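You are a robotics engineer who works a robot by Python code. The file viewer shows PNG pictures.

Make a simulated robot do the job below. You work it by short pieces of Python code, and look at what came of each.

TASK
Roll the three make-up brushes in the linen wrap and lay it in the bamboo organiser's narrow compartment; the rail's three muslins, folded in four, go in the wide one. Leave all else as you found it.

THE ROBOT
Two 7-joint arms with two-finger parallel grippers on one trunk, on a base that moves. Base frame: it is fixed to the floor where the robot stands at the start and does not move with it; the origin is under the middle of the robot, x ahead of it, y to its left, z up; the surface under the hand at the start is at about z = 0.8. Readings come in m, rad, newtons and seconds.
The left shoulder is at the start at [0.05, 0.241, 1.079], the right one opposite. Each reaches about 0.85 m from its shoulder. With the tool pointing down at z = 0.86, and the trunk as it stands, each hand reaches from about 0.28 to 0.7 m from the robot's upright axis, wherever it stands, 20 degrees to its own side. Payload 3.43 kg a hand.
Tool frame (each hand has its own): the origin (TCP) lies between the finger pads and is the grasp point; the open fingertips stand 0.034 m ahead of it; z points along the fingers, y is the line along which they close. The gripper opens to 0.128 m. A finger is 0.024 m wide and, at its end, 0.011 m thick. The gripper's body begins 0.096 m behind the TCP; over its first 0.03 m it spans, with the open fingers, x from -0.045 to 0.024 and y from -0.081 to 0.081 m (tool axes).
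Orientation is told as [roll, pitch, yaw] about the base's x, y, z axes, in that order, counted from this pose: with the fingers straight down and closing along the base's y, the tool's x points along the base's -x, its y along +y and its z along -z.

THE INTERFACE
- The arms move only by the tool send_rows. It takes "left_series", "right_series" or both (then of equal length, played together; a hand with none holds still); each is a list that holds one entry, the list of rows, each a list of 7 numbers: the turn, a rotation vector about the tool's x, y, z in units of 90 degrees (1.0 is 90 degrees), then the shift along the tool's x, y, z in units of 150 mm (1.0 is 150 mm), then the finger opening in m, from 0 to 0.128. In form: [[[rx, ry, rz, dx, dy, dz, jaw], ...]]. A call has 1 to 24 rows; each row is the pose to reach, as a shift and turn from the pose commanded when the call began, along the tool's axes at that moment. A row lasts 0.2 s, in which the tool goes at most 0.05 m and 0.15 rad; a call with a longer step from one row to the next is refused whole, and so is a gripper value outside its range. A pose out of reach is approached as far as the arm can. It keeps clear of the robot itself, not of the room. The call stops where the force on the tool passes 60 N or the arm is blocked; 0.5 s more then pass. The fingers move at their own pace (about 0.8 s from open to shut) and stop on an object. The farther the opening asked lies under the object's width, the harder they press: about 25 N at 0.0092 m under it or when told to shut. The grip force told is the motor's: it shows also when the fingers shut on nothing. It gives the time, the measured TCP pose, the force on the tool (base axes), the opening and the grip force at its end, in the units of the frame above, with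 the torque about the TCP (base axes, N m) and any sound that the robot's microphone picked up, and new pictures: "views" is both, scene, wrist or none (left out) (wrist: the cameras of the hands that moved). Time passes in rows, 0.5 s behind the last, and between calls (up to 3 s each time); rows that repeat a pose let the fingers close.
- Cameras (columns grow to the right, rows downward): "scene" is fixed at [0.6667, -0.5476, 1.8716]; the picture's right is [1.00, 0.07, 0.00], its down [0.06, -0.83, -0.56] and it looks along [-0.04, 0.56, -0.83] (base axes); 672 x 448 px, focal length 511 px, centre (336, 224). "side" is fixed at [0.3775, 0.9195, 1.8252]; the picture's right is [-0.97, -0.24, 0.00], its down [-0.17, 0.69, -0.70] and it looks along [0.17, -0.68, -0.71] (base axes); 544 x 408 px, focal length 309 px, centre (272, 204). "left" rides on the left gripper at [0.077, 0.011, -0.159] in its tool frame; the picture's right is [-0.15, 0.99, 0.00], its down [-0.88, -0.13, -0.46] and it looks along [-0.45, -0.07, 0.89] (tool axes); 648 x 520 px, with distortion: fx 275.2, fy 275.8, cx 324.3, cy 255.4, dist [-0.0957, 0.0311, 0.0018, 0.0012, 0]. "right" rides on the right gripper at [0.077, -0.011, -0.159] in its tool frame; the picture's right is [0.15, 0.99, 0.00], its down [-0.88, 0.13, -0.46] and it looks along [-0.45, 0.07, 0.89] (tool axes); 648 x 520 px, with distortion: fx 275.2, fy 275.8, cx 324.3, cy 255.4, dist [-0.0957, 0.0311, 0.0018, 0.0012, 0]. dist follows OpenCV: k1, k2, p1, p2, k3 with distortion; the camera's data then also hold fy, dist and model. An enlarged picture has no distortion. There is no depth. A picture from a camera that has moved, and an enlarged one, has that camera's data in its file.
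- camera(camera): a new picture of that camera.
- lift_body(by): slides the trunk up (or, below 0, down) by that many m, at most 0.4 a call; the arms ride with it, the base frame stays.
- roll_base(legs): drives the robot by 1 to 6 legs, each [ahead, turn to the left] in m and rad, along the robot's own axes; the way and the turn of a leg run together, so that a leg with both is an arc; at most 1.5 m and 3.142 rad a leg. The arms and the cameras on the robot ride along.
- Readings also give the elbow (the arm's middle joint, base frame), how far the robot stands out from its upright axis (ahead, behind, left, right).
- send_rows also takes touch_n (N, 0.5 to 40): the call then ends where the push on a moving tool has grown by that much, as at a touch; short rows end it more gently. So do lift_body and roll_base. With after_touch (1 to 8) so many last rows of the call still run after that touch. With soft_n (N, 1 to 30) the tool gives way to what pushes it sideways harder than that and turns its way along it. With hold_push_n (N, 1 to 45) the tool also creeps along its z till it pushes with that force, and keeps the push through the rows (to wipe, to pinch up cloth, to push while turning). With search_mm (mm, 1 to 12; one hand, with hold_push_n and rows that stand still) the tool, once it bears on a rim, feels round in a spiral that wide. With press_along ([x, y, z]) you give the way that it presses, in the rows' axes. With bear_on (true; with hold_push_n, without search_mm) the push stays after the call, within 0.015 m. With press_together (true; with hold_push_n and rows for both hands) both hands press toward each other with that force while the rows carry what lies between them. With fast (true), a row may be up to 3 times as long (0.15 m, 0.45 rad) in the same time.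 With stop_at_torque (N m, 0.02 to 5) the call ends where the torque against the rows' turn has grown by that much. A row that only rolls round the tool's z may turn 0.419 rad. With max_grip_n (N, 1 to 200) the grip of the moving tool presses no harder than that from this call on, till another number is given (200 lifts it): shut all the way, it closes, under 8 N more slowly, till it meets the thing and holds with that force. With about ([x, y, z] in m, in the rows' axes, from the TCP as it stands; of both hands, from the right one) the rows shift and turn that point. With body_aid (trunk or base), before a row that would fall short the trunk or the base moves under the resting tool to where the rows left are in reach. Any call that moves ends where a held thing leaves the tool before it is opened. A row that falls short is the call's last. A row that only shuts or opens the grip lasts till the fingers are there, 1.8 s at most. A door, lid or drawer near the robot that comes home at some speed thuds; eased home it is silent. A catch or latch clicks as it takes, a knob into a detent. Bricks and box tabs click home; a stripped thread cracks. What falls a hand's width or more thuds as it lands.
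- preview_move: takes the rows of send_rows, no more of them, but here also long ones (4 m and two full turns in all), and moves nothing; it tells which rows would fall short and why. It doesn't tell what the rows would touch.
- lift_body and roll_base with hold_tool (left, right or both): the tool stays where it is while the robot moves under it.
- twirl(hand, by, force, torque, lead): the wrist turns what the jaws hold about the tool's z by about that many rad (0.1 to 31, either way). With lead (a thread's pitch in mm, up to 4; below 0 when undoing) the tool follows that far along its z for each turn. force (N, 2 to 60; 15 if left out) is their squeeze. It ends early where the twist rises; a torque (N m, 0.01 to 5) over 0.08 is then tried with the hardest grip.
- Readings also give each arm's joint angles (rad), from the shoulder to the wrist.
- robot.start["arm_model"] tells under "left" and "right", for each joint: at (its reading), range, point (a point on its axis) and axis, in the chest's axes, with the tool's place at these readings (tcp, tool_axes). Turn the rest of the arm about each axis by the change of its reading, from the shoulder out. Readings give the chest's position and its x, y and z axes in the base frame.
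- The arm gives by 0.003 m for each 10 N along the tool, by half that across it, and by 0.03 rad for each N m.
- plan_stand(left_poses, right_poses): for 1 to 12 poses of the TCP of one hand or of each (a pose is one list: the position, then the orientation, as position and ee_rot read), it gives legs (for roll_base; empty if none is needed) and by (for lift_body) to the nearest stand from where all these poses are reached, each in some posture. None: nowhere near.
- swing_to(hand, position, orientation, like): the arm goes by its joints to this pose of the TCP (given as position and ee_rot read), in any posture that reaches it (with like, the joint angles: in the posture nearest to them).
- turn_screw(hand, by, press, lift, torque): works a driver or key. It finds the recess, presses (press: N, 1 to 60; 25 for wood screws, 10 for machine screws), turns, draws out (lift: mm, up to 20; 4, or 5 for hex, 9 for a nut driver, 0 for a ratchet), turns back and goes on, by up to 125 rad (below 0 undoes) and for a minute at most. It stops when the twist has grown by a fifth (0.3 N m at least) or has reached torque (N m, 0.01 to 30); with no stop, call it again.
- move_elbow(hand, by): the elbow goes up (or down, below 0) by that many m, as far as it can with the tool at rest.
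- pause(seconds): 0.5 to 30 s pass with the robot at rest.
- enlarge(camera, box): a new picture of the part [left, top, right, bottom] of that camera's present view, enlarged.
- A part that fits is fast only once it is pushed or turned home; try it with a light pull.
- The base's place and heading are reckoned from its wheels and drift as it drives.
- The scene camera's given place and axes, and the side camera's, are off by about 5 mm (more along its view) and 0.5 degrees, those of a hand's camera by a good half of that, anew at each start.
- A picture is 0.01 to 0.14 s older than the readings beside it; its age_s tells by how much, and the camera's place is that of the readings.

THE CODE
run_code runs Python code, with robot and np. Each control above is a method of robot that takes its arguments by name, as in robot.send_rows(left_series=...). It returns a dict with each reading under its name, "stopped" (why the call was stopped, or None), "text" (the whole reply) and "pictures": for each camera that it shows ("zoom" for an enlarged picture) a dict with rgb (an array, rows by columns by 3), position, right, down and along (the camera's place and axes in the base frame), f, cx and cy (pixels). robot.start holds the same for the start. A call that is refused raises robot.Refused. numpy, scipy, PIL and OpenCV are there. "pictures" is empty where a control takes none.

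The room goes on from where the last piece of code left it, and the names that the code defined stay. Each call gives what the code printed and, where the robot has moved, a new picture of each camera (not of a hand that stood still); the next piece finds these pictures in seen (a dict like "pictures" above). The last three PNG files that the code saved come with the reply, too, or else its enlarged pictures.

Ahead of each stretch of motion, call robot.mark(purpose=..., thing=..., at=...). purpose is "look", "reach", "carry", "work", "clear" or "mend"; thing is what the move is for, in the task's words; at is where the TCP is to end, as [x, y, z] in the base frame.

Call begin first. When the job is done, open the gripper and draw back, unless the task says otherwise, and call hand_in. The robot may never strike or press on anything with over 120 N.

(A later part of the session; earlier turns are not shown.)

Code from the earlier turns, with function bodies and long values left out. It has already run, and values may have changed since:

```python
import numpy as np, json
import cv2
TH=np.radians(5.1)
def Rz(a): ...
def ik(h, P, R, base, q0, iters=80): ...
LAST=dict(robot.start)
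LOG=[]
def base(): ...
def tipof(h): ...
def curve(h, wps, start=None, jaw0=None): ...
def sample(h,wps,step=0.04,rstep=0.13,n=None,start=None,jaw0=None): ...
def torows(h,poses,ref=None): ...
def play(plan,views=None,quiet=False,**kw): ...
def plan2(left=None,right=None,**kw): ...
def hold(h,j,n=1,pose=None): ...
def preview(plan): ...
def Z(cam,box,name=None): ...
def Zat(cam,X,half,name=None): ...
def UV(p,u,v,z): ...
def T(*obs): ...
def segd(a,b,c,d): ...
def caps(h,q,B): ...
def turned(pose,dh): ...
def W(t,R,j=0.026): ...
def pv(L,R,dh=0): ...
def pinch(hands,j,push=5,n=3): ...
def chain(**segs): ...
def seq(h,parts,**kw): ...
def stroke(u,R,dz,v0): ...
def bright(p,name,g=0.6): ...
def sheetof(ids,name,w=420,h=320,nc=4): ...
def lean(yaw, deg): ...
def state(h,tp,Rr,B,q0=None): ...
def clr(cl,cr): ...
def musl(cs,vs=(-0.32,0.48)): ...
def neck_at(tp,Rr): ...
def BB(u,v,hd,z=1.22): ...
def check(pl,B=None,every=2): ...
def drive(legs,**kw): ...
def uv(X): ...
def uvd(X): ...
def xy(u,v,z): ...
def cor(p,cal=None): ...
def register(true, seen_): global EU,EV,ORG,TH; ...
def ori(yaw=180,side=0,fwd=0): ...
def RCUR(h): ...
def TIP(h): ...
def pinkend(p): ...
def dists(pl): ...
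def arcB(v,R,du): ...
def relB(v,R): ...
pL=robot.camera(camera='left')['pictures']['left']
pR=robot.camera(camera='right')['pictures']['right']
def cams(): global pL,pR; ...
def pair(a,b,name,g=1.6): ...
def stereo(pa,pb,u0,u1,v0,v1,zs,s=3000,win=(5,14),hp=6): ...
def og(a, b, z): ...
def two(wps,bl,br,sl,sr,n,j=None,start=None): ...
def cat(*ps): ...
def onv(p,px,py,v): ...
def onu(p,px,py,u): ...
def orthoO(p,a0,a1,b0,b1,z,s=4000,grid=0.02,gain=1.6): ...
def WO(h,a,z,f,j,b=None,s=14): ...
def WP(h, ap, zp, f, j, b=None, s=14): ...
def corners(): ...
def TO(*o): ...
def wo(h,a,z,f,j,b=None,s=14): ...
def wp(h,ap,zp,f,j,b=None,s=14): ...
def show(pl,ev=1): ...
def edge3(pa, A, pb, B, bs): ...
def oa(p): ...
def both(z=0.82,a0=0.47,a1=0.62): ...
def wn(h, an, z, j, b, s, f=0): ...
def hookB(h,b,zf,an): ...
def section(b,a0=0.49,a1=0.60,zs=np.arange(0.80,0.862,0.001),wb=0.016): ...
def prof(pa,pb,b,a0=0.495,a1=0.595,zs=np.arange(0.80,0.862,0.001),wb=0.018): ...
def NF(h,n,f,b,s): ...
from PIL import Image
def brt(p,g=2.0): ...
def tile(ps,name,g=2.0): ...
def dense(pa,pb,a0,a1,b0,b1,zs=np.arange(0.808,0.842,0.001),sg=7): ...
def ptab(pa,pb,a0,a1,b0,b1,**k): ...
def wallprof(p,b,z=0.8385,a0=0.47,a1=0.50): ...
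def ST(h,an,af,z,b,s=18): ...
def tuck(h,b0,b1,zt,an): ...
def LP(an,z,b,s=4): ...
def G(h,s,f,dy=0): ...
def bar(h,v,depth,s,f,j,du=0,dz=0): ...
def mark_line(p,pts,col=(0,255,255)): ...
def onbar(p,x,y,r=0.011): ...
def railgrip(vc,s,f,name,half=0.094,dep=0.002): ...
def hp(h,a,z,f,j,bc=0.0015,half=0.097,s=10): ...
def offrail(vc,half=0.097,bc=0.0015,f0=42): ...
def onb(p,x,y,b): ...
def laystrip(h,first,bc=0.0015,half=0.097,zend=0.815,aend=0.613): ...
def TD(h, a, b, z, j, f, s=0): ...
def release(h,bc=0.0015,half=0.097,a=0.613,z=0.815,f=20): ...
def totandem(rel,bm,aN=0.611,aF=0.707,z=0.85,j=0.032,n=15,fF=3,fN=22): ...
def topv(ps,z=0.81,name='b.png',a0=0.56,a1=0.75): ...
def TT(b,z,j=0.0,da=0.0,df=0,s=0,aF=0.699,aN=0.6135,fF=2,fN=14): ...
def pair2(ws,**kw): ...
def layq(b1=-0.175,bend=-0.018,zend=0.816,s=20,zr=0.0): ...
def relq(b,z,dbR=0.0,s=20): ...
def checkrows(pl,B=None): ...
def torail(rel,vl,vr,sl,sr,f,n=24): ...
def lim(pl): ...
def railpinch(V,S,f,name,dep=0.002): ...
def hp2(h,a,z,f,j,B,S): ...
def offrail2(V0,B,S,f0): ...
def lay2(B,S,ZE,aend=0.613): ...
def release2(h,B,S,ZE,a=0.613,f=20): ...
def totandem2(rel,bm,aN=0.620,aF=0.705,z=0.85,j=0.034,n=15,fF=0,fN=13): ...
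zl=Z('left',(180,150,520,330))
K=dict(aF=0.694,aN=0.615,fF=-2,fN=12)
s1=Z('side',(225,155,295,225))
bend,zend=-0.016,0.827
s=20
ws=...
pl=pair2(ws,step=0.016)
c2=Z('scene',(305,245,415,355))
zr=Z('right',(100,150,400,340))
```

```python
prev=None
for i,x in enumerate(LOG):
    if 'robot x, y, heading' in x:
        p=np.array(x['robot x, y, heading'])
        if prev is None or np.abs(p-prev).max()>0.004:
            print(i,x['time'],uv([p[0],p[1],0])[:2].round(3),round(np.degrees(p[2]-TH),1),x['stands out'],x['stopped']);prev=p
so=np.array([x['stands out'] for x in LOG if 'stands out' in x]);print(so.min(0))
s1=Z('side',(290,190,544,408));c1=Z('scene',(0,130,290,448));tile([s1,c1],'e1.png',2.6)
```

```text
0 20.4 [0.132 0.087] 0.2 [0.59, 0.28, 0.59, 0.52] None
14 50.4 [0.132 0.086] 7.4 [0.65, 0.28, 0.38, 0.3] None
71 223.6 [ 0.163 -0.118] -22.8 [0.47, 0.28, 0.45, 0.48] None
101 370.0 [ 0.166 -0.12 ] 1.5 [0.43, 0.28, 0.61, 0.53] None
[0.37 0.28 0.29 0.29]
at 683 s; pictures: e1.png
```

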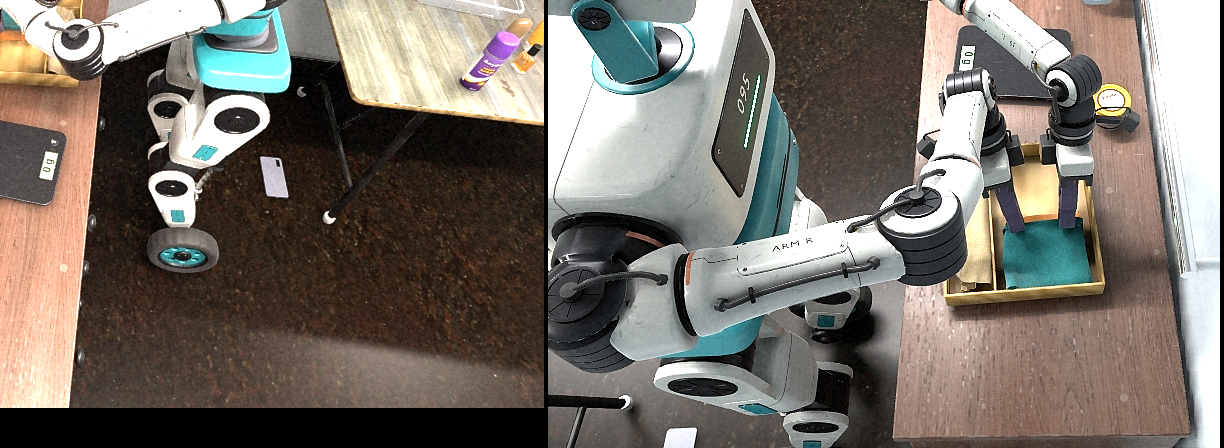

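```python
for i in (0,14,70,71,72,100,101): print(i,LOG[i]['time'],repr(LOG[i]['text'][:160]))
print('wheel hub',UV(s1,182,256,0.08).round(3),UV(s1,182,256,0.10).round(3),'tyre ends',UV(s1,148,250,0.09).round(3),UV(s1,218,250,0.09).round(3))
print('phone',[UV(s1,x,y,0.005)[:2].round(3).tolist() for x,y in ((260,156),(280,156),(288,197),(267,197))])
print('table foot',UV(s1,329,218,0.01).round(3),'table corner',UV(s1,353,97,0.75).round(3),'caster',UV(s1,205,185,0.03).round(3))
print('knobs',[UV(s1,x,y,z).round(3).tolist() for x,y in ((92,220),(101,124)) for z in (0.7,0.5)])
print([k for k in robot.start.keys()]);print(robot.start['text'][:1800])
```

```text
0 20.4 'time: 20.4\nleft_position: [0.5035, 0.5418, 0.8353]\nleft_ee_rot: [0.004, 0.004, 1.934]\nleft_contact_force: [0.4, -0.9, 0.2]\nleft_wrist_torque: [-0.03, -0.16, -0.'
14 50.4 'time: 50.4\nleft_position: [0.6357, 0.3251, 0.859]\nleft_ee_rot: [-0.004, 0.0, -3.046]\nleft_contact_force: [-0.6, -0.7, 0.4]\nleft_wrist_torque: [0.1, -0.27, 0.0]\n'
70 213.8 'time: 213.8\nleft_position: [0.5421, 0.2112, 1.1975]\nleft_ee_rot: [-0.368, 0.627, 2.175]\nleft_contact_force: [2.8, 0.9, -2.3]\nleft_wrist_torque: [-0.06, 0.12, 0.'
71 223.6 'time: 223.6\nleft_position: [0.5954, -0.2176, 1.1975]\nleft_ee_rot: [-0.372, 0.628, 1.641]\nleft_contact_force: [0.7, 0.7, 0.8]\nleft_wrist_torque: [0.07, 0.07, 0.0'
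72 229.9 'time: 229.9\nleft_position: [0.5905, -0.2211, 1.2156]\nleft_ee_rot: [-0.372, 0.628, 1.641]\nleft_contact_force: [1.9, -0.2, 0.2]\nleft_wrist_torque: [-0.13, 0.12, 0'
100 365.3 'time: 365.3\nleft_position: [0.5552, 0.0872, 0.9342]\nleft_ee_rot: [0.0, 0.175, 1.665]\nleft_contact_force: [0.9, -1.0, 0.9]\nleft_mean force: [0.86, -1.01, 0.88]\nl'
101 370.0 'time: 370.0\nleft_position: [0.4423, 0.2265, 0.9343]\nleft_ee_rot: [-0.003, 0.169, 2.096]\nleft_contact_force: [0.2, 0.3, 0.0]\nleft_wrist_torque: [-0.02, -0.05, 0.'
wheel hub [0.132 0.084 0.08 ] [0.136 0.093 0.1  ] tyre ends [0.236 0.086 0.09 ] [0.025 0.054 0.09 ]
phone [[-0.169, -0.363], [-0.241, -0.374], [-0.245, -0.211], [-0.174, -0.2]]
table foot [-0.365 -0.15   0.01 ] table corner [-0.146 -0.048  0.75 ] caster [ 0.039 -0.2    0.03 ]
knobs [[0.428, 0.32, 0.7], [0.423, 0.22, 0.5], [0.427, 0.079, 0.7], [0.422, -0.064, 0.5]]
['stopped', 'text', 'time', 'left_position', 'left_ee_rot', 'left_contact_force', 'left_wrist_torque', 'left_gripper_width', 'left_gripper_force', 'left_joint angles', 'left_elbow', 'right_position', 'right_ee_rot', 'right_contact_force', 'right_wrist_torque', 'right_gripper_width', 'right_gripper_force', 'right_joint angles', 'right_elbow', 'trunk travel left (down, up)', 'robot x, y, heading', 'stands out', 'chest position', 'chest axes', 'pictures', 'arm_model']
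time: 0.0
left_position: [0.2687, 0.5529, 1.0]
left_ee_rot: [0.0, -0.002, 0.002]
left_contact_force: [0.0, 0.0, 0.0]
left_wrist_torque: [0.0, 0.0, 0.0]
left_gripper_width: 0.128
left_gripper_force: 0.0
left_joint angles: [1.976, 0.002, 1.384, 1.794, 1.136, 1.649, 1.292]
left_elbow: [0.333, 0.261, 1.204]
right_position: [0.4916, -0.0637, 0.9994]
right_ee_rot: [0.0, 0.002, 0.0]
right_contact_force: [0.0, 0.0, 0.0]
right_wrist_torque: [0.0, 0.0, 0.0]
right_gripper_width: 0.128
right_gripper_force: 0.0
right_joint angles: [1.773, 0.286, -1.36, 1.349, -1.433, 1.873, -2.037]
right_elbow: [0.346, -0.31, 1.144]
trunk travel left (down, up): [-0.25, 0.151]
robot x, y, heading: [0.001, -0.0011, 0.003]
stands out: [0.54, 0.28, 0.63, 0.38]
chest position: [0.0, -0.0, 1.0787]
chest axes: [[1.0, 0.0, 0.0], [0.0, 1.0, 0.0], [0.0, 0.0, 1.0]]
at 683 s; pictures: none, as the robot has not moved
```

```python
q0={'left':np.array([1.97,0.67,-1.16,1.26,-1.7,1.79,-0.98]),'right':np.array([2.08,0.3,-1.3,1.3,-1.66,1.56,-0.48])}
q1={'left':np.array([1.3,0.5,-1.5,1.5,-1.9,1.3,0.3]),'right':np.array([1.4,0.3,-1.8,1.6,-1.9,1.2,-0.7])}
def reach(ws,B,q):
    o=[]
    for h in ws:
        qq=q[h].copy();e=0;m=9;el=9
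        for w in ws[h]:
            P,R,_=W(*w);qq,e_,m_,_=ik(h,P,R,B,qq,60);e=max(e,e_);m=min(m,m_);el=min(el,qq[3])
        o.append('%s e%.3f m%.2f el%.2f'%(h[0],e,m,el))
    return ' | '.join(o)
def grey(f,sl=2,sr=18): return {h:[bar(h,v,0.002,s,f,0),bar(h,v,-0.04,s,f,0),((0.703,v,1.374),G(h,s,42),0)] for h,v,s in (('left',0.424,sl),('right',0.268,sr))}
for u,v,hd in ((0.17,0.03,15),(0.17,0.03,25),(0.17,0.06,15),(0.17,0.06,25),(0.17,0.085,10),(0.17,0.085,20),(0.17,0.12,10),(0.17,0.12,20),(0.17,0.16,10)):
    print(u,v,hd,reach(grey(28),BB(u,v,hd),q0))
Bg={'left':0.105,'right':0.105-0.158};Sg={'left':4,'right':18}
lay={h:[hp2(h,a,z,f,0,Bg,Sg) for a,z,f in ((0.764,0.945,24),(0.613,0.82,20))] for h in Bg}
tan={h:[TT(b,z,s=s,df=df,**K)[h] for b,z,s,df in ((0.04,0.81,0,0),(0.18,0.95,-18,6),(0.02,0.816,-20,0))] for h in Bg}
for v in (0.06,0.085,0.12):
    for hd in (-25,-15,-5,10,20): print(v,hd,'lay',reach(lay,BB(0.17,v,hd),q1),' tandem',reach(tan,BB(0.17,v,hd),{'left':np.array([1.3,0.3,-1.5,1.2,-1.8,1.4,1.0]),'right':np.array([1.5,0.1,-1.9,1.5,-1.8,1.2,-1.6])}))
c1=Z('scene',(0,0,290,130),'s.png');
```

```text
0.17 0.03 15 l e0.000 m0.36 el0.59 | r e0.000 m0.17 el0.51
0.17 0.03 25 l e0.447 m0.02 el0.05 | r e0.000 m0.41 el0.91
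0.17 0.06 15 l e0.000 m0.37 el0.69 | r e0.000 m0.33 el0.76
0.17 0.06 25 l e0.419 m0.02 el0.05 | r e0.000 m0.40 el1.06
0.17 0.085 10 l e0.000 m0.37 el0.91 | r e0.000 m0.28 el0.73
0.17 0.085 20 l e0.000 m0.38 el0.50 | r e0.000 m0.43 el1.04
0.17 0.12 10 l e0.000 m0.38 el0.95 | r e0.000 m0.43 el0.92
0.17 0.12 20 l e0.000 m0.39 el0.59 | r e0.000 m0.42 el1.17
0.17 0.16 10 l e0.000 m0.39 el0.98 | r e0.000 m0.48 el1.07
0.06 -25 lay l e0.000 m0.32 el1.93 | r e0.000 m0.49 el1.07  tandem l e0.000 m0.36 el0.87 | r e0.000 m0.26 el1.42
0.06 -15 lay l e0.000 m0.47 el1.75 | r e0.000 m0.67 el1.34  tandem l e0.004 m0.02 el0.20 | r e0.000 m0.45 el1.60
0.06 -5 lay l e0.000 m0.62 el1.55 | r e0.000 m0.51 el1.57  tandem l e0.163 m0.07 el0.35 | r e0.000 m0.62 el1.78
0.06 10 lay l e0.000 m0.34 el1.21 | r e0.000 m0.30 el1.85  tandem l e0.830 m0.02 el0.05 | r e0.000 m0.38 el2.03
0.06 20 lay l e0.000 m0.08 el0.93 | r e0.000 m0.19 el2.01  tandem l e0.453 m0.02 el0.05 | r e0.000 m0.22 el2.18
0.085 -25 lay l e0.000 m0.39 el1.88 | r e0.000 m0.54 el1.06  tandem l e0.000 m0.37 el0.69 | r e0.000 m0.33 el1.46
0.085 -15 lay l e0.000 m0.54 el1.69 | r e0.000 m0.68 el1.34  tandem l e0.075 m0.09 el0.35 | r e0.000 m0.53 el1.64
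0.085 -5 lay l e0.000 m0.61 el1.48 | r e0.000 m0.52 el1.56  tandem l e0.128 m0.02 el0.08 | r e0.000 m0.57 el1.82
0.085 10 lay l e0.000 m0.27 el1.13 | r e0.000 m0.31 el1.84  tandem l e0.414 m0.02 el0.05 | r e0.000 m0.32 el2.06
0.085 20 lay l e0.019 m0.02 el0.84 | r e0.000 m0.21 el1.99  tandem l e0.387 m0.02 el0.05 | r e0.000 m0.17 el2.21
0.12 -25 lay l e0.000 m0.48 el1.79 | r e0.000 m0.59 el1.04  tandem l e0.001 m0.06 el0.13 | r e0.000 m0.44 el1.48
0.12 -15 lay l e0.000 m0.64 el1.59 | r e0.000 m0.70 el1.32  tandem l e0.110 m0.12 el0.35 | r e0.000 m0.62 el1.68
0.12 -5 lay l e0.000 m0.50 el1.38 | r e0.000 m0.54 el1.55  tandem l e0.189 m0.02 el0.05 | r e0.000 m0.50 el1.86
0.12 10 lay l e0.000 m0.15 el1.00 | r e0.000 m0.34 el1.82  tandem l e0.326 m0.02 el0.05 | r e0.000 m0.26 el2.09
0.12 20 lay l e0.099 m0.02 el0.73 | r e0.000 m0.25 el1.96  tandem l e0.428 m0.02 el0.05 | r e0.000 m0.10 el2.21
at 683 s; pictures: s.png
```

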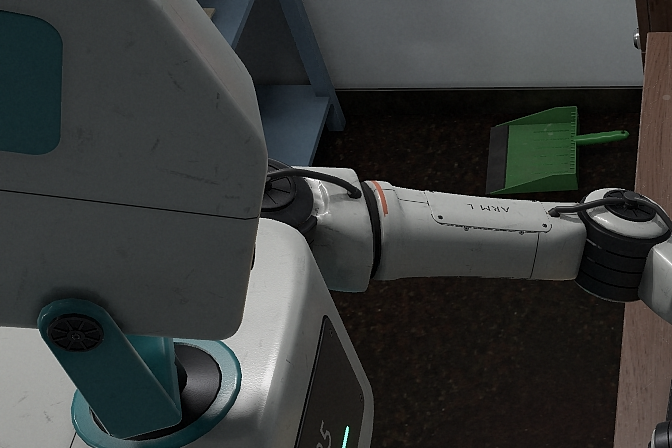

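```python
def relq2(b,z,K,dbR=0.0,s=20,sg=1):
    o={'left':[],'right':[]}
    for i,(db,dz,j) in enumerate(((0,0,0.0),(0,0.001,0.013),(0.001,0.003,0.014),(0.006,0.008,0.014),(0.014,0.012,0.014),(0.024,0.020,0.016),(0.032,0.036,0.02))):
        o['left'].append(W(*TT(b+sg*db,z+dz,j,s=s,**K)['left']));o['right'].append(W(*TT(b+sg*db+dbR,z+dz,j,s=s,**K)['right']))
    return o
b0=base();B0=uv([b0[0],b0[1],0])[:2];H0=b0[2]-TH;B1=np.array([0.172,0.075]);H1=np.radians(15)
def back(w): # a waypoint meant for the new stand, expressed at the present one
    t,R,j=w;M=Rz(H0-H1);p=M[:2,:2]@(np.array(t[:2])-B1)+B0;return ((p[0],p[1],t[2]),M@R,j)
cl=back(((0.628,0.385,1.25),G('left',4,32),0.042));cr=back(((0.64,0.225,1.25),G('right',18,32),0.042));print(cl[0],cr[0])
rel=relq2(-0.015,0.827,K,0.005)
wl=[((0.685,0.02,0.90),ori(160,15,4),0.03),((0.66,0.085,1.00),ori(112,12,16),0.04),cl]
wr=[((0.590,-0.10,0.90),ori(-20,0,19),0.03),((0.615,-0.115,1.00),ori(-68,-12,22),0.04),cr]
PL={h:rel[h]+sample(h,w,n=19,start=rel[h][-1][:2],jaw0=rel[h][-1][2]) for h,w in (('left',wl),('right',wr))}
checkrows(PL);lim(PL);check(PL)
robot.mark(purpose='clear',thing='teal muslin',at=[float(x) for x in PL['right'][11][0]])
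r=play({h:p[:12] for h,p in PL.items()});cams();c2=Z('scene',(305,245,415,355));topv((pR,pL,c2),0.82)
```

```text
(np.float64(0.6803628880098913), np.float64(0.07737870192919981), 1.25) (np.float64(0.6547522839321446), np.float64(-0.08101352312863853), 1.25)
0:-17/145/252 1:-17/143/252 2:-17/142/251 3:-17/138/246 4:-17/133/239 5:-17/127/231 6:-17/120/222 7:-0/115/242 8:15/109/274 9:21/107/294 10:26/107/309 11:39/107/321 12:50/109/325 13:67/110/329 14:89/101/334 15:113/92/340 16:132/87/348 17:135/85/356 18:132/89/364 19:110/96/359 20:87/102/350 21:67/108/340 22:50/115/333 23:35/128/329 24:22/147/322 25:18/156/318
max rot 0.131 step 0.040
N 26 clr -0.017 musl 0.087 0.222 err 0.000 0.000 margin 0.48 0.11 {'left': [2.18, 0.83, -1.51, 1.74, -1.38, 1.52, -0.85], 'right': [2.29, 0.25, -1.57, 1.65, -1.45, 1.47, 0.21]}
t 685.8 stopped None
  left tip [0.6827 0.0311 0.9109] rot [ 10.7  10.6 161.7] F [0.7, 0.4, 1.1] w 0.0296 g 0.1 q [ 1.28  0.68 -1.31  1.6  -1.7   1.4   0.42]
  right tip [ 0.59   -0.1003  0.8998] rot [  6.7 -17.6 -15.3] F [1.7, -1.3, -1.7] w 0.0301 g 0.1 q [ 1.66  0.19 -1.86  1.9  -1.91  1.35 -0.98]
   ["left joints allow a turn about the tool's z of: [3.316, -2.618]", "right joints allow a turn about the tool's z of: [4.363, -2.094]"]
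at 686 s; pictures: scene, right, left, side, b.png
```

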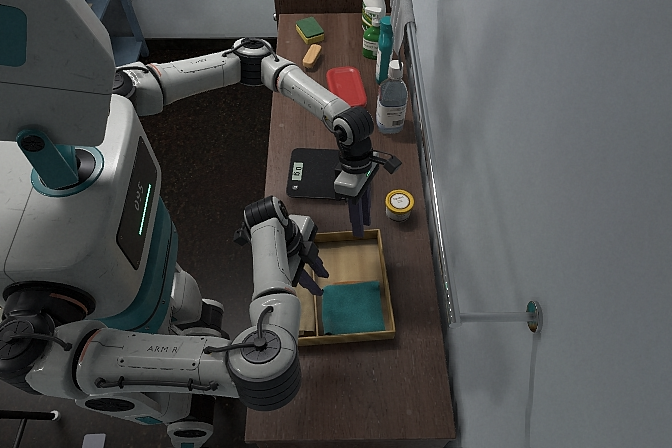

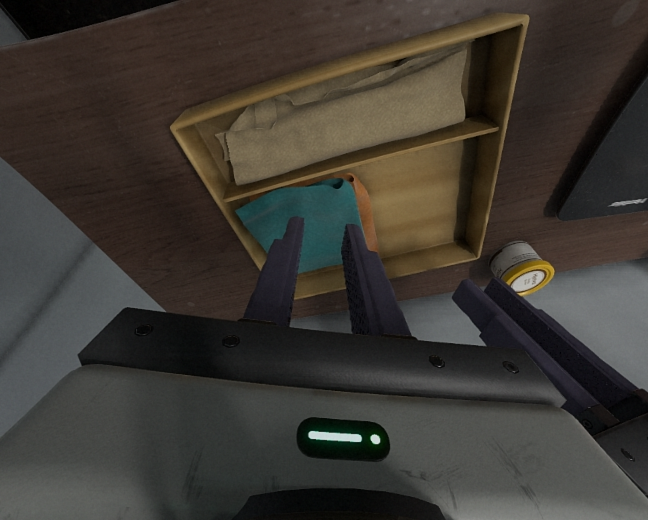

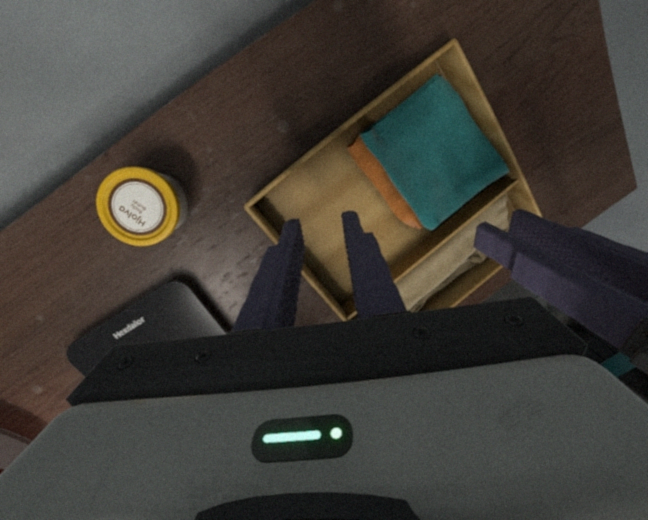

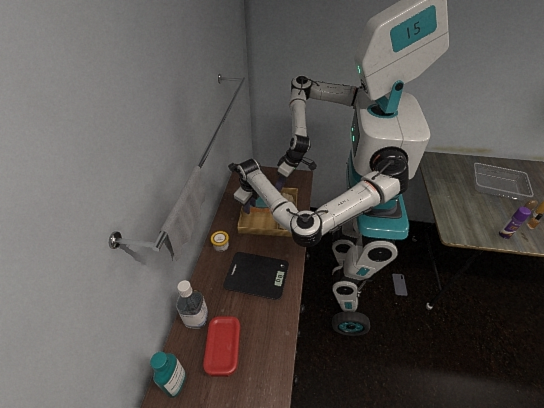

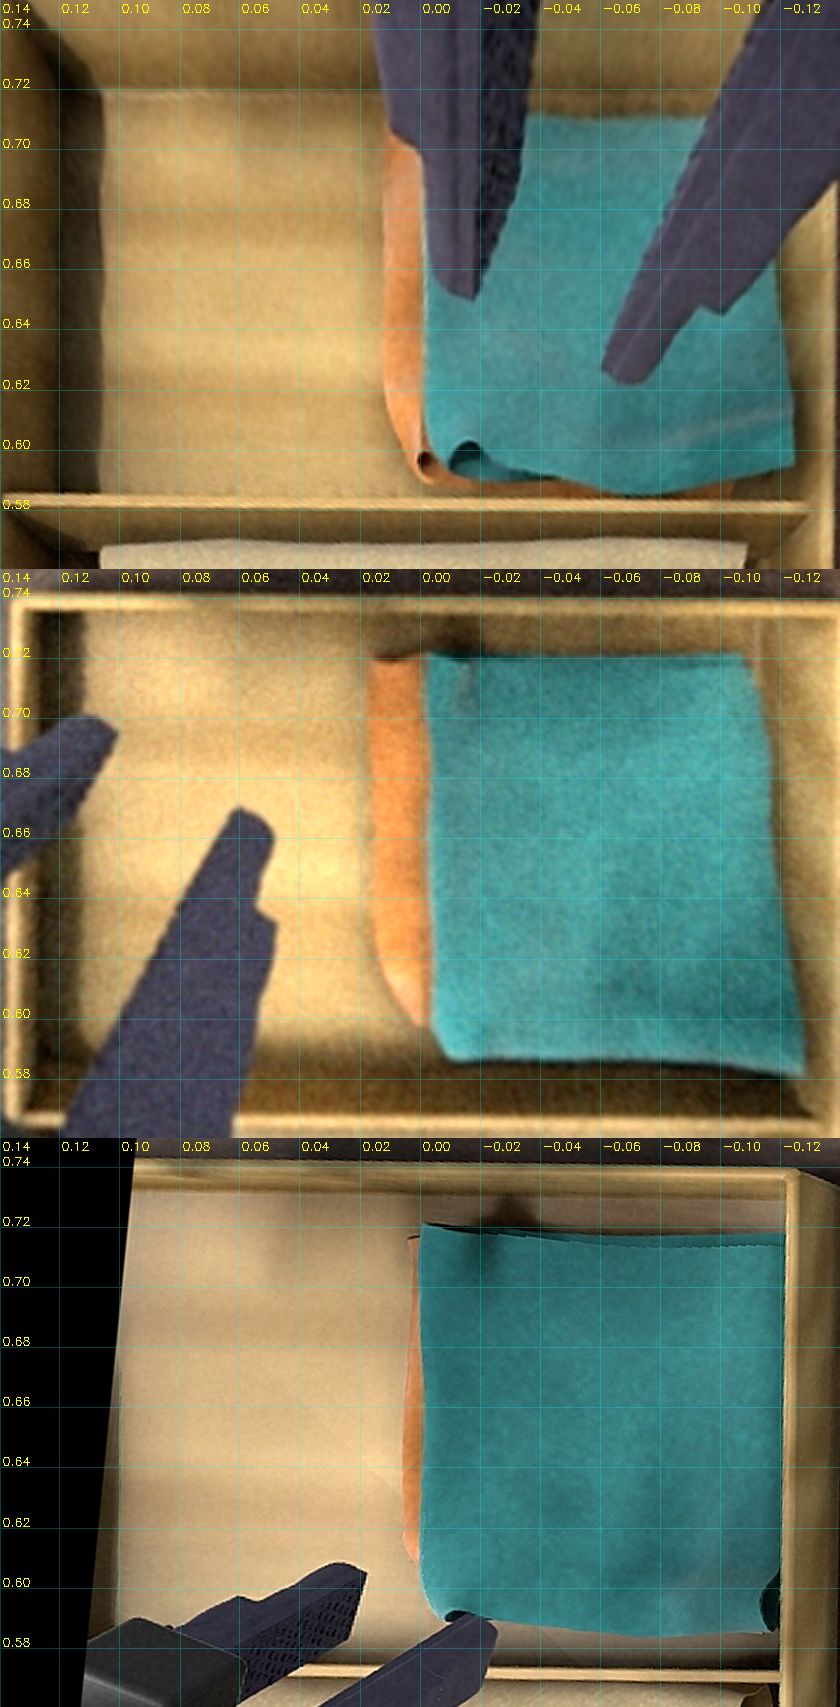

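```python
REF={'NR':UV(pR,171,126,0.8395),'NL':UV(pR,528,15.5,0.8395),'FL':T((pR,481,259),(pL,245,207))[0],'FR':UV(pL,455,39,0.8395)}
for k,v in REF.items(): print(k,v.round(4),oa(v))
robot.mark(purpose='reach',thing='grey muslin',at=[float(x) for x in W(*bar('right',0.268,-0.04,20,30,0))[0]])
r=play({h:p[12:] for h,p in PL.items()})
b0=base();B0=uv([b0[0],b0[1],0])[:2];H0=np.degrees(b0[2]-TH);d=B1-B0;hd=np.degrees(np.arctan2(d[1],d[0]));print(B0,H0,hd,np.hypot(*d),LAST['stands out'])
```

```text
NR [ 0.506  -0.1978  0.8395] (0.4961, -0.1244, 0.8395)
NL [0.4886 0.0593 0.8395] (0.4989, 0.1332, 0.8395)
FL [0.7282 0.0773 0.8412] (0.7392, 0.1324, 0.8412)
FR [ 0.7469 -0.181   0.8395] (0.7376, -0.1266, 0.8395)
t 689.2 stopped None
  left tip [0.6817 0.078  1.2509] rot [-31.6   3.9  82.4] F [0.5, -0.8, 1.3] w 0.0426 g 0.1 q [ 1.86  0.76 -1.08  1.72 -1.58  1.77 -0.82]
  right tip [ 0.6559 -0.0817  1.2499] rot [ 31.9  17.9 -97.7] F [1.2, -1.4, -1.1] w 0.0431 g 0.1 q [ 2.08  0.23 -1.32  1.65 -1.64  1.68  0.21]
   ["left joints allow a turn about the tool's z of: [2.094, -3.84]", "right joints allow a turn about the tool's z of: [2.793, -3.142]"]
[ 0.1648 -0.1176] 1.526123585243504 87.86179642612406 0.19268494436770028 [0.55, 0.28, 0.51, 0.35]
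at 689 s; pictures: scene, right, left, side
```

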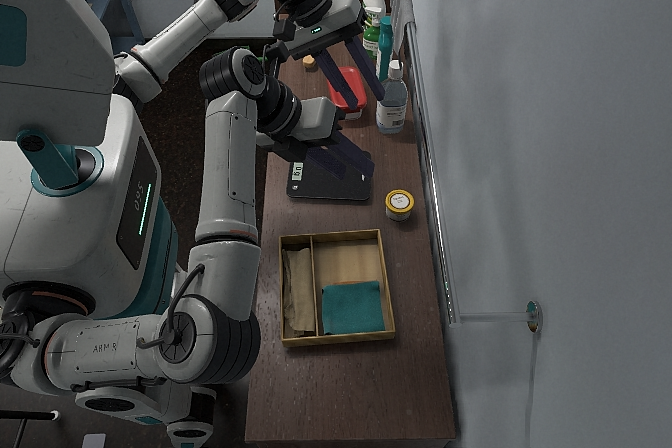

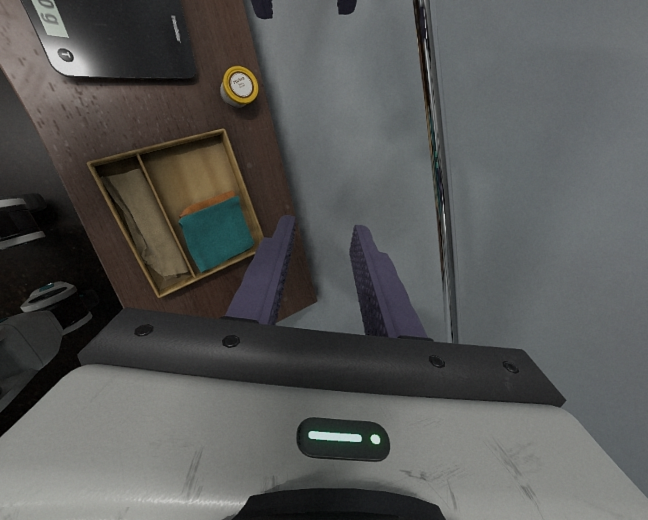

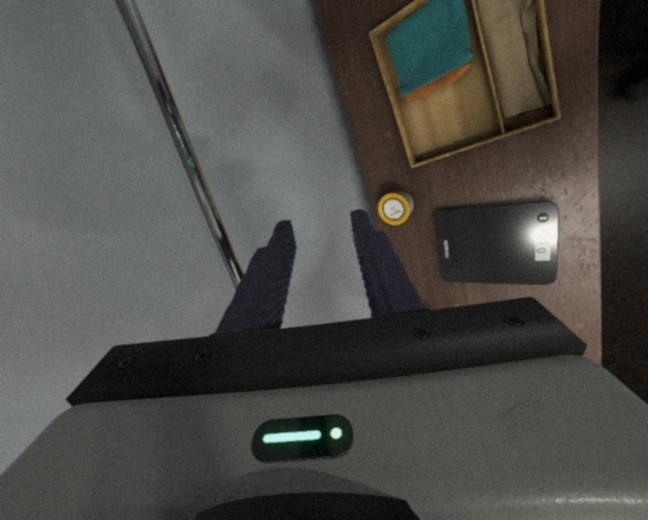

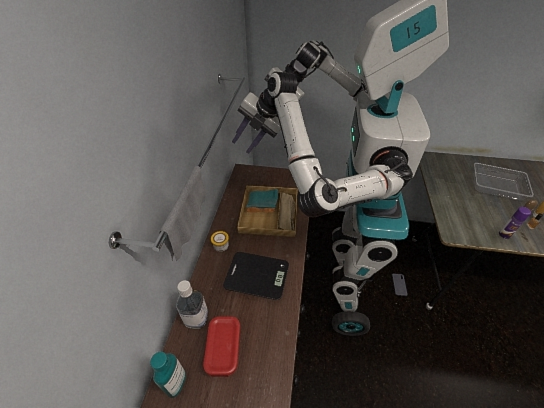

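```python
r=drive([(0,hd-H0),(float(np.hypot(*d)),0),(0,15-hd)]);cams()
```

```text
t 701.4 stopped stopped in leg 2: the robot was blocked (base on something outside, right, 0.07 m up); the commanded pose is now the measured one
  left tip [0.0112 0.5659 1.2504] rot [-31.6   3.9 168.5] F [-0.8, 2.1, 0.4] w 0.0426 g 0.0 q [ 1.86  0.76 -1.08  1.73 -1.58  1.77 -0.82]
  right tip [0.169  0.5295 1.2497] rot [ 31.9  17.9 -11.6] F [1.8, 2.1, -2.0] w 0.0431 g 0.1 q [ 2.08  0.23 -1.32  1.65 -1.65  1.68  0.21]
   ['stops so far: 1', 'stopped in leg 2: the robot was blocked (base on something outside, right, 0.07 m up); the commanded pose is now the measured one']
base [0.171 0.037] heading 87.6 : [0.55, 0.28, 0.52, 0.35]
c
at 701 s; pictures: scene, right, left, side
```

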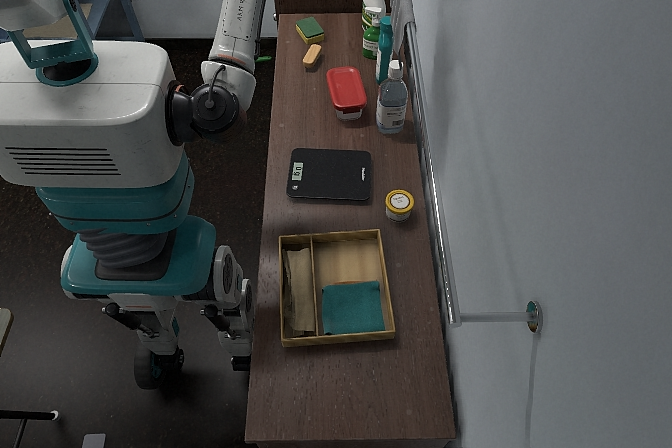

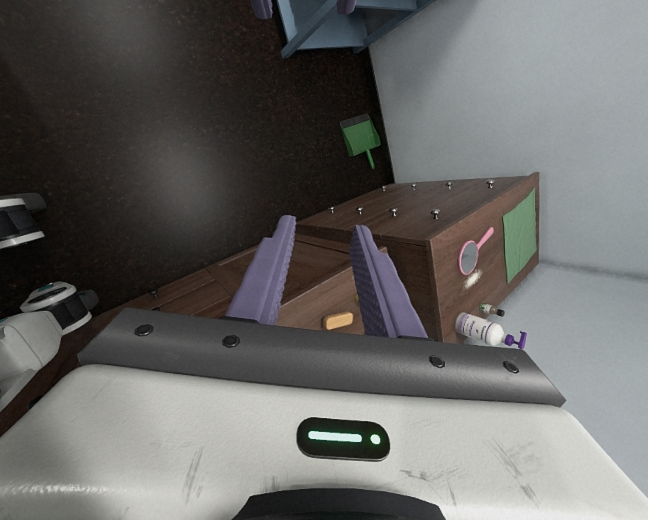

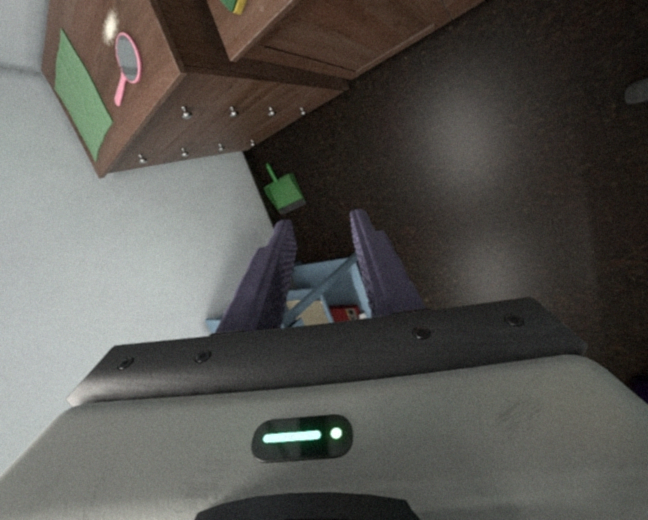

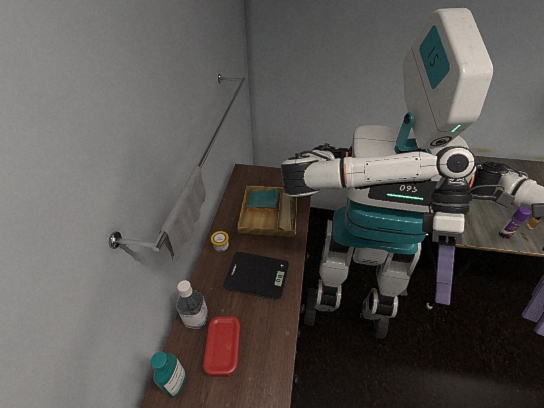

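```python
s1=Z('side',(280,250,420,355));c1=Z('scene',(110,270,290,410));tile([s1,c1],'e1.png',3.2)
zr=Z('right',(0,190,330,440));zl=Z('left',(200,0,520,130));tile([zr,zl],'e2.png',2.6)
print(LOG[-1]['text'][-700:])
```

```text
_position: [0.1246, 0.5216, 1.2772]
right_ee_rot: [0.557, 0.312, -0.202]
right_contact_force: [1.8, 2.1, -2.0]
right_wrist_torque: [-0.24, 0.26, 0.17]
right_gripper_width: 0.0431
right_gripper_force: 0.1
right_joint angles: [2.077, 0.234, -1.325, 1.648, -1.646, 1.677, 0.206]
right_elbow: [0.445, 0.381, 1.373]
trunk travel left (down, up): [-0.391, 0.01]
robot x, y, heading: [0.1676, 0.0499, 1.623]
stands out: [0.55, 0.28, 0.52, 0.35]
chest position: [0.168, 0.0507, 1.22]
chest axes: [[-0.0518, 0.9987, 0.0], [-0.9987, -0.0518, 0.0], [0.0, 0.0, 1.0]]
stops so far: 1
stopped in leg 2: the robot was blocked (base on something outside, right, 0.07 m up); the commanded pose is now the measured one
at 701 s; pictures: e1.png, e2.png
```

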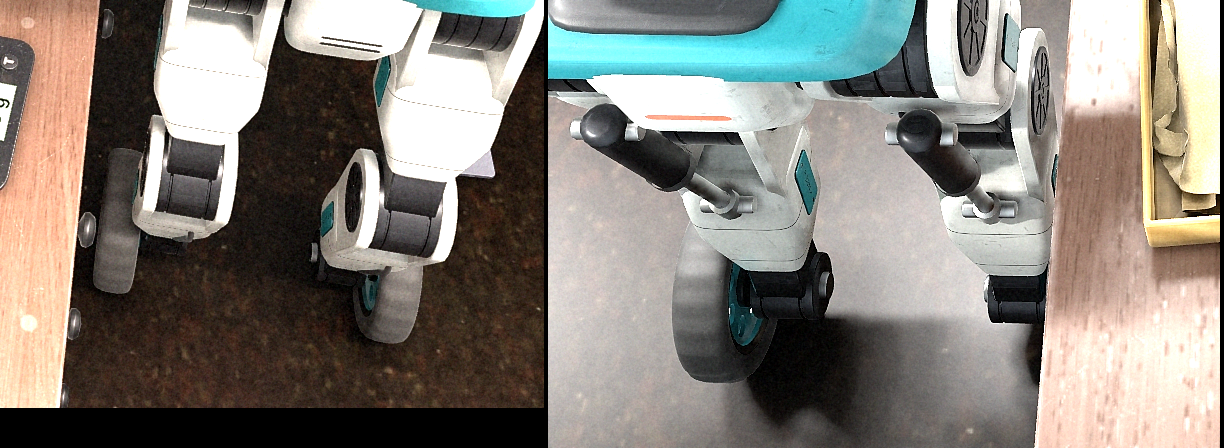

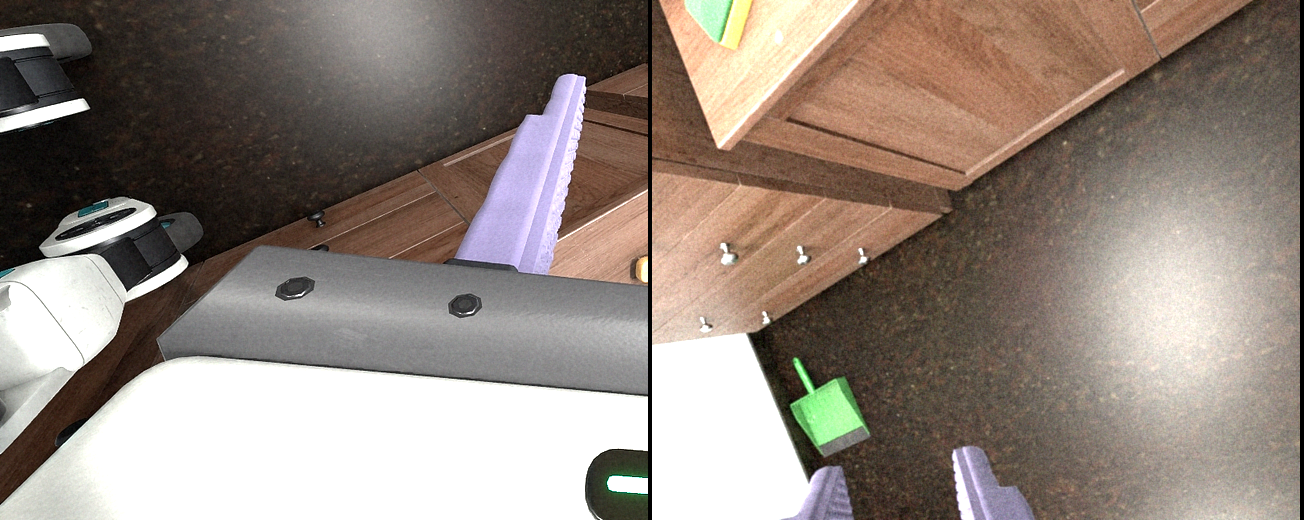

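```python
print('cabinet foot',[UV(zl,x,y,0.0)[:2].round(3).tolist() for x,y in ((508,60),(310,188))],[UV(zr,x,y,0.0)[:2].round(3).tolist() for x,y in ((420,170),(205,262))])
print('wheels',UV(s1,113,292,0.07).round(3),UV(s1,385,342,0.07).round(3))
def grey(f,sl,sr): return {h:[bar(h,v,0.002,s,f,0),bar(h,v,-0.03,s,f,0),((0.735,v,1.325),G(h,s,f+5),0),((0.695,v,1.365),G(h,s,44),0)] for h,v,s in (('left',0.421,sl),('right',0.268,sr))}
for hd in (14,17,20,23):
    for f,sl,sr in ((30,4,20),(30,0,24),(34,2,22)):
        print(hd,f,sl,sr,reach(grey(f,sl,sr),BB(0.171,0.037,hd),q0))
```

```text
cabinet foot [[0.481, 0.547], [0.486, 1.012]] [[0.484, 0.548], [0.478, 0.057]]
wheels [0.366 0.105 0.07 ] [-0.025  0.12   0.07 ]
14 30 4 20 l e0.000 m0.42 el0.78 | r e0.000 m0.26 el0.70
14 30 0 24 l e0.000 m0.42 el0.83 | r e0.000 m0.33 el0.83
14 34 2 22 l e0.000 m0.49 el0.98 | r e0.000 m0.30 el0.88
17 30 4 20 l e0.000 m0.42 el0.67 | r e0.000 m0.34 el0.81
17 30 0 24 l e0.000 m0.43 el0.72 | r e0.000 m0.39 el0.93
17 34 2 22 l e0.000 m0.50 el0.89 | r e0.000 m0.37 el0.97
20 30 4 20 l e0.000 m0.42 el0.51 | r e0.000 m0.40 el0.91
20 30 0 24 l e0.000 m0.43 el0.58 | r e0.000 m0.45 el1.01
20 34 2 22 l e0.000 m0.51 el0.79 | r e0.000 m0.43 el1.05
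23 30 4 20 l e0.000 m0.16 el0.19 | r e0.000 m0.45 el1.00
23 30 0 24 l e0.000 m0.34 el0.37 | r e0.000 m0.48 el1.09
23 34 2 22 l e0.000 m0.51 el0.66 | r e0.000 m0.46 el1.13
at 701 s; pictures: none, as the robot has not moved
```

```python
ps=robot.camera(camera='scene')['pictures']['scene'];pd=robot.camera(camera='side')['pictures']['side']
Image.fromarray(cv2.resize(ps['rgb'],None,fx=2,fy=2,interpolation=cv2.INTER_CUBIC)).save('a.png')
Image.fromarray(cv2.resize(pd['rgb'],None,fx=2,fy=2,interpolation=cv2.INTER_CUBIC)).save('b.png')
```

```text
at 701 s; pictures: a.png, b.png
```

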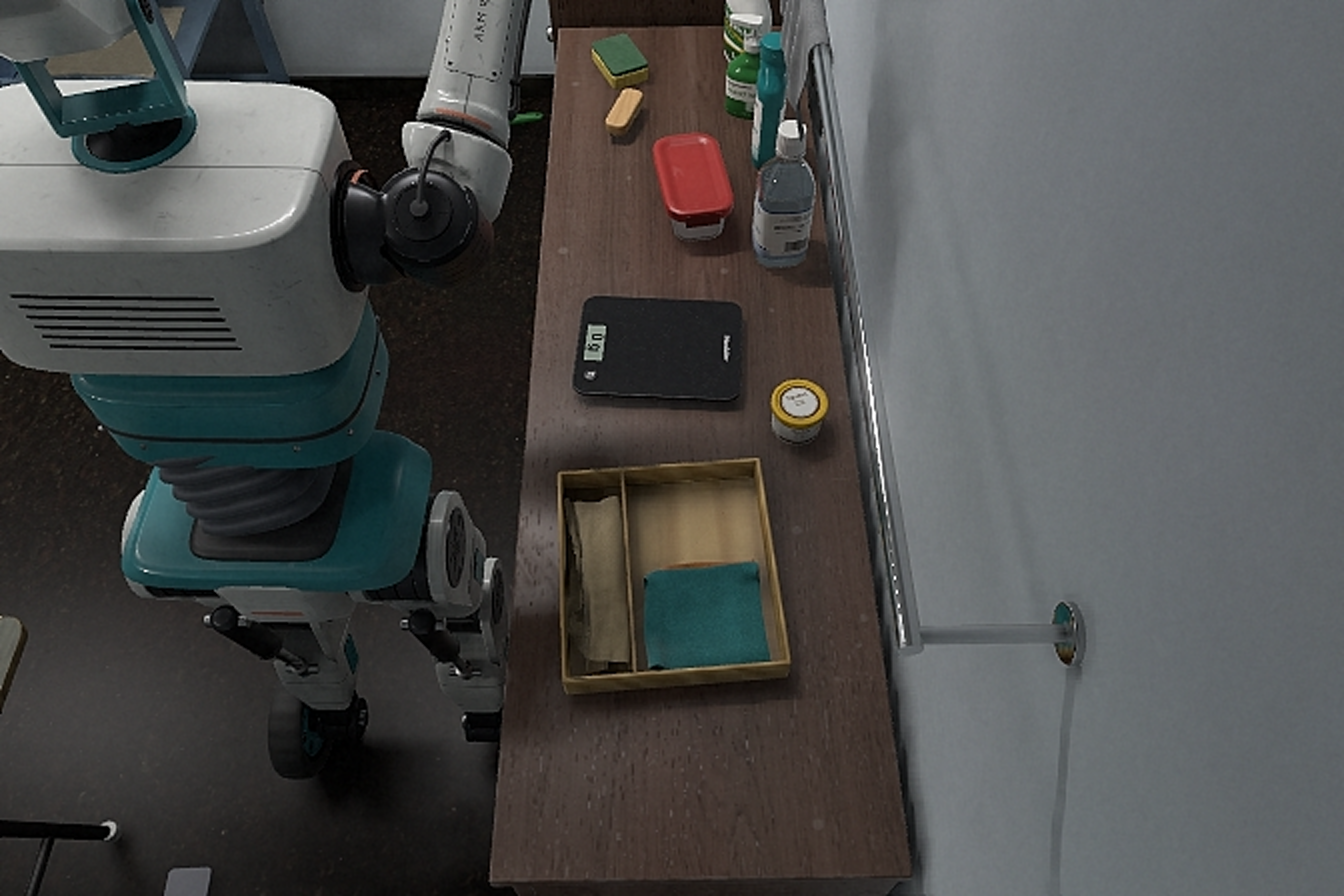

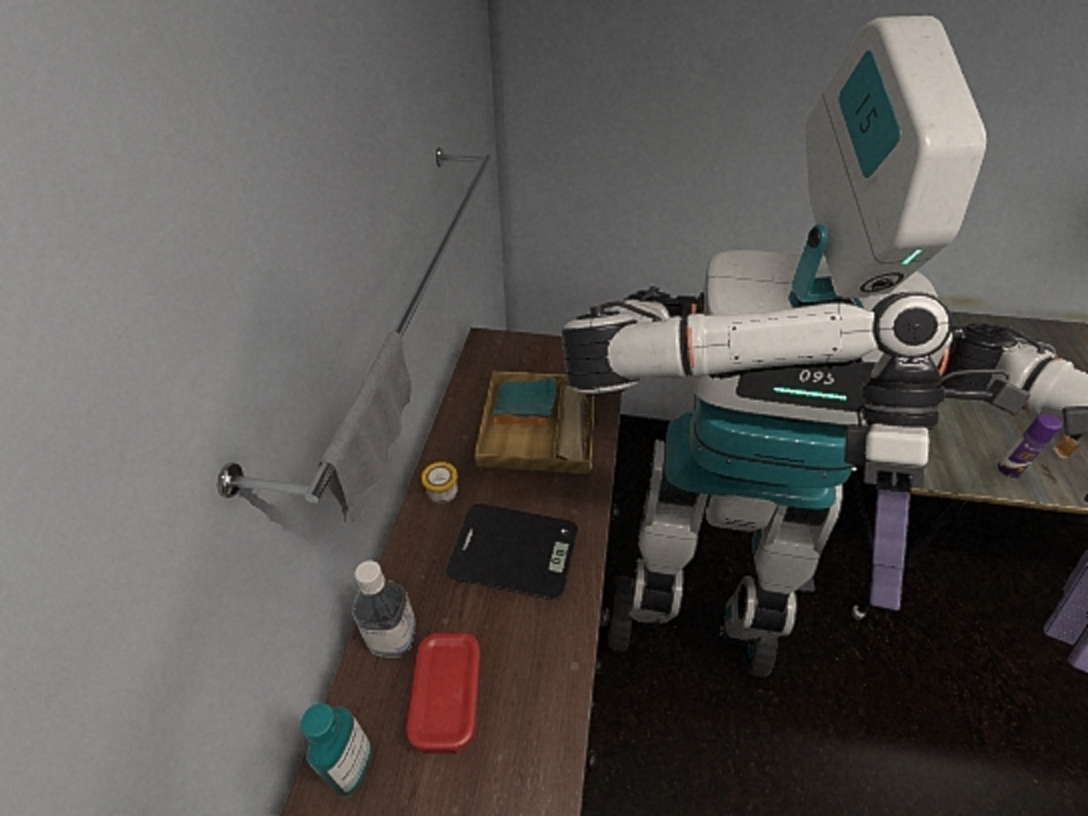

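```python
robot.mark(purpose='reach',thing='grey muslin',at=[float(x) for x in xy(0.64,0.19,1.28)])
r=drive([(0,17-87.6)])
```

```text
t 707.4 stopped stopped in leg 1: the robot was blocked (trunk on something outside, right, 0.66 m up); the commanded pose is now the measured one
  left tip [0.2289 0.5858 1.2506] rot [-31.6   3.9 145.7] F [-0.1, 1.3, 0.7] w 0.0426 g 0.1 q [ 1.86  0.76 -1.08  1.73 -1.58  1.77 -0.82]
  right tip [0.3604 0.492  1.2499] rot [ 31.9  17.9 -34.4] F [1.7, 1.4, -1.5] w 0.0431 g 0.0 q [ 2.08  0.23 -1.32  1.65 -1.65  1.68  0.2 ]
   ['the trunk leant on something, up to 42 N', 'stops so far: 2', 'stopped in leg 1: the robot was blocked (trunk on something outside, right, 0.66 m up); the commanded pose is now the measured one']
base [0.171 0.037] heading 64.9 : [0.55, 0.28, 0.51, 0.35]
c
at 707 s; pictures: scene, right, left, side
```

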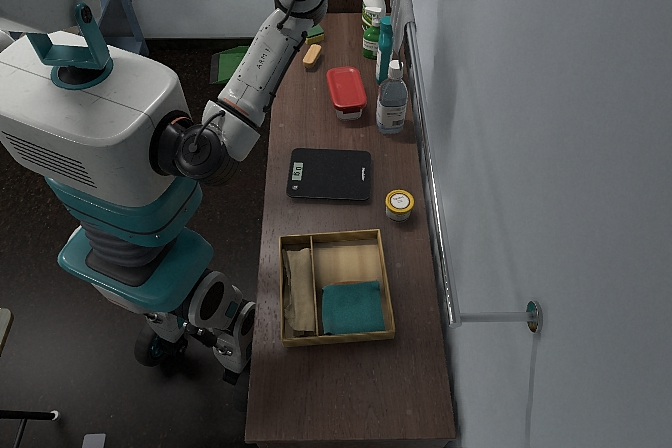

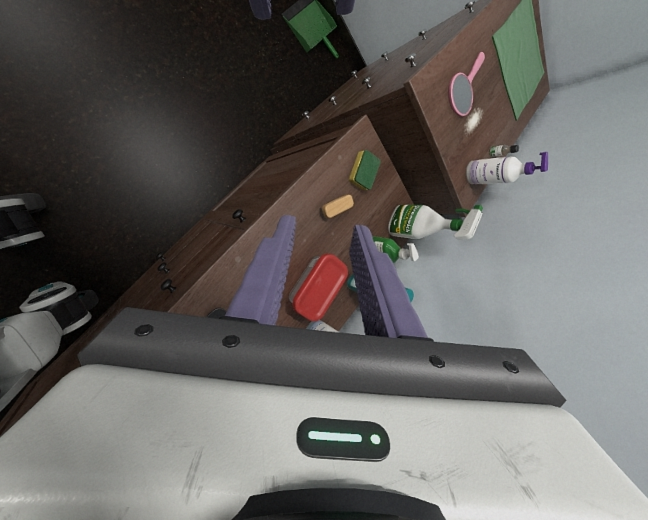

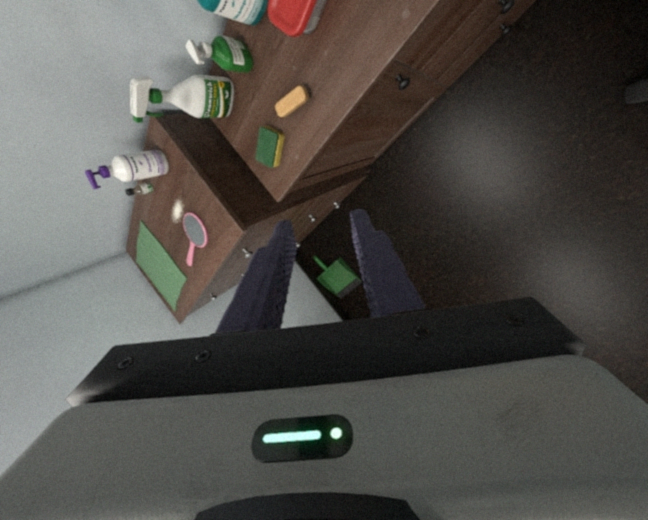

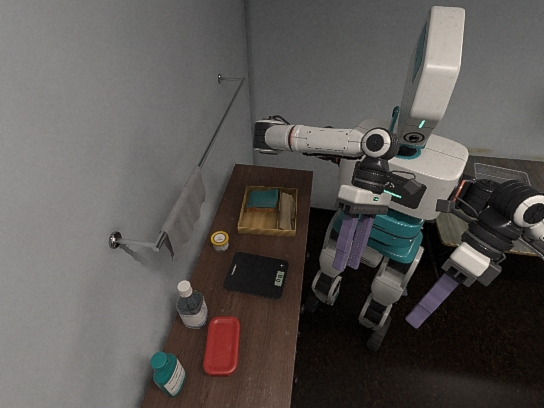

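```python
z1=Z('scene',(160,240,310,400));z2=Z('side',(270,210,390,340));z3=Z('right',(0,170,280,440))
Image.fromarray(brt(z1,2.0)).save('a.png');Image.fromarray(brt(z2,2.5)).save('b.png');Image.fromarray(brt(z3,3)).save('c.png')
print(LAST['text'])
```

```text
time: 707.4
left_position: [0.1622, 0.5891, 1.2795]
left_ee_rot: [-0.551, 0.068, 2.543]
left_contact_force: [-0.1, 1.3, 0.7]
left_wrist_torque: [-0.16, 0.12, 0.07]
left_gripper_width: 0.0426
left_gripper_force: 0.1
left_joint angles: [1.862, 0.761, -1.075, 1.728, -1.576, 1.772, -0.819]
left_elbow: [-0.155, 0.458, 1.297]
right_position: [0.3108, 0.5018, 1.2774]
right_ee_rot: [0.557, 0.312, -0.6]
right_contact_force: [1.7, 1.4, -1.5]
right_wrist_torque: [-0.09, 0.12, 0.05]
right_gripper_width: 0.0431
right_gripper_force: 0.0
right_joint angles: [2.077, 0.232, -1.325, 1.646, -1.646, 1.677, 0.204]
right_elbow: [0.551, 0.247, 1.373]
the trunk leant on something, up to 42 N
trunk travel left (down, up): [-0.391, 0.01]
robot x, y, heading: [0.1671, 0.0473, 1.227]
stands out: [0.55, 0.28, 0.51, 0.35]
chest position: [0.1679, 0.0506, 1.22]
chest axes: [[0.3397, 0.9405, 0.0], [-0.9405, 0.3397, 0.0002], [0.0002, 0.0, 1.0]]
stops so far: 2
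stopped in leg 1: the robot was blocked (trunk on something outside, right, 0.66 m up); the commanded pose is now the measured one
at 707 s; pictures: a.png, b.png, c.png
```

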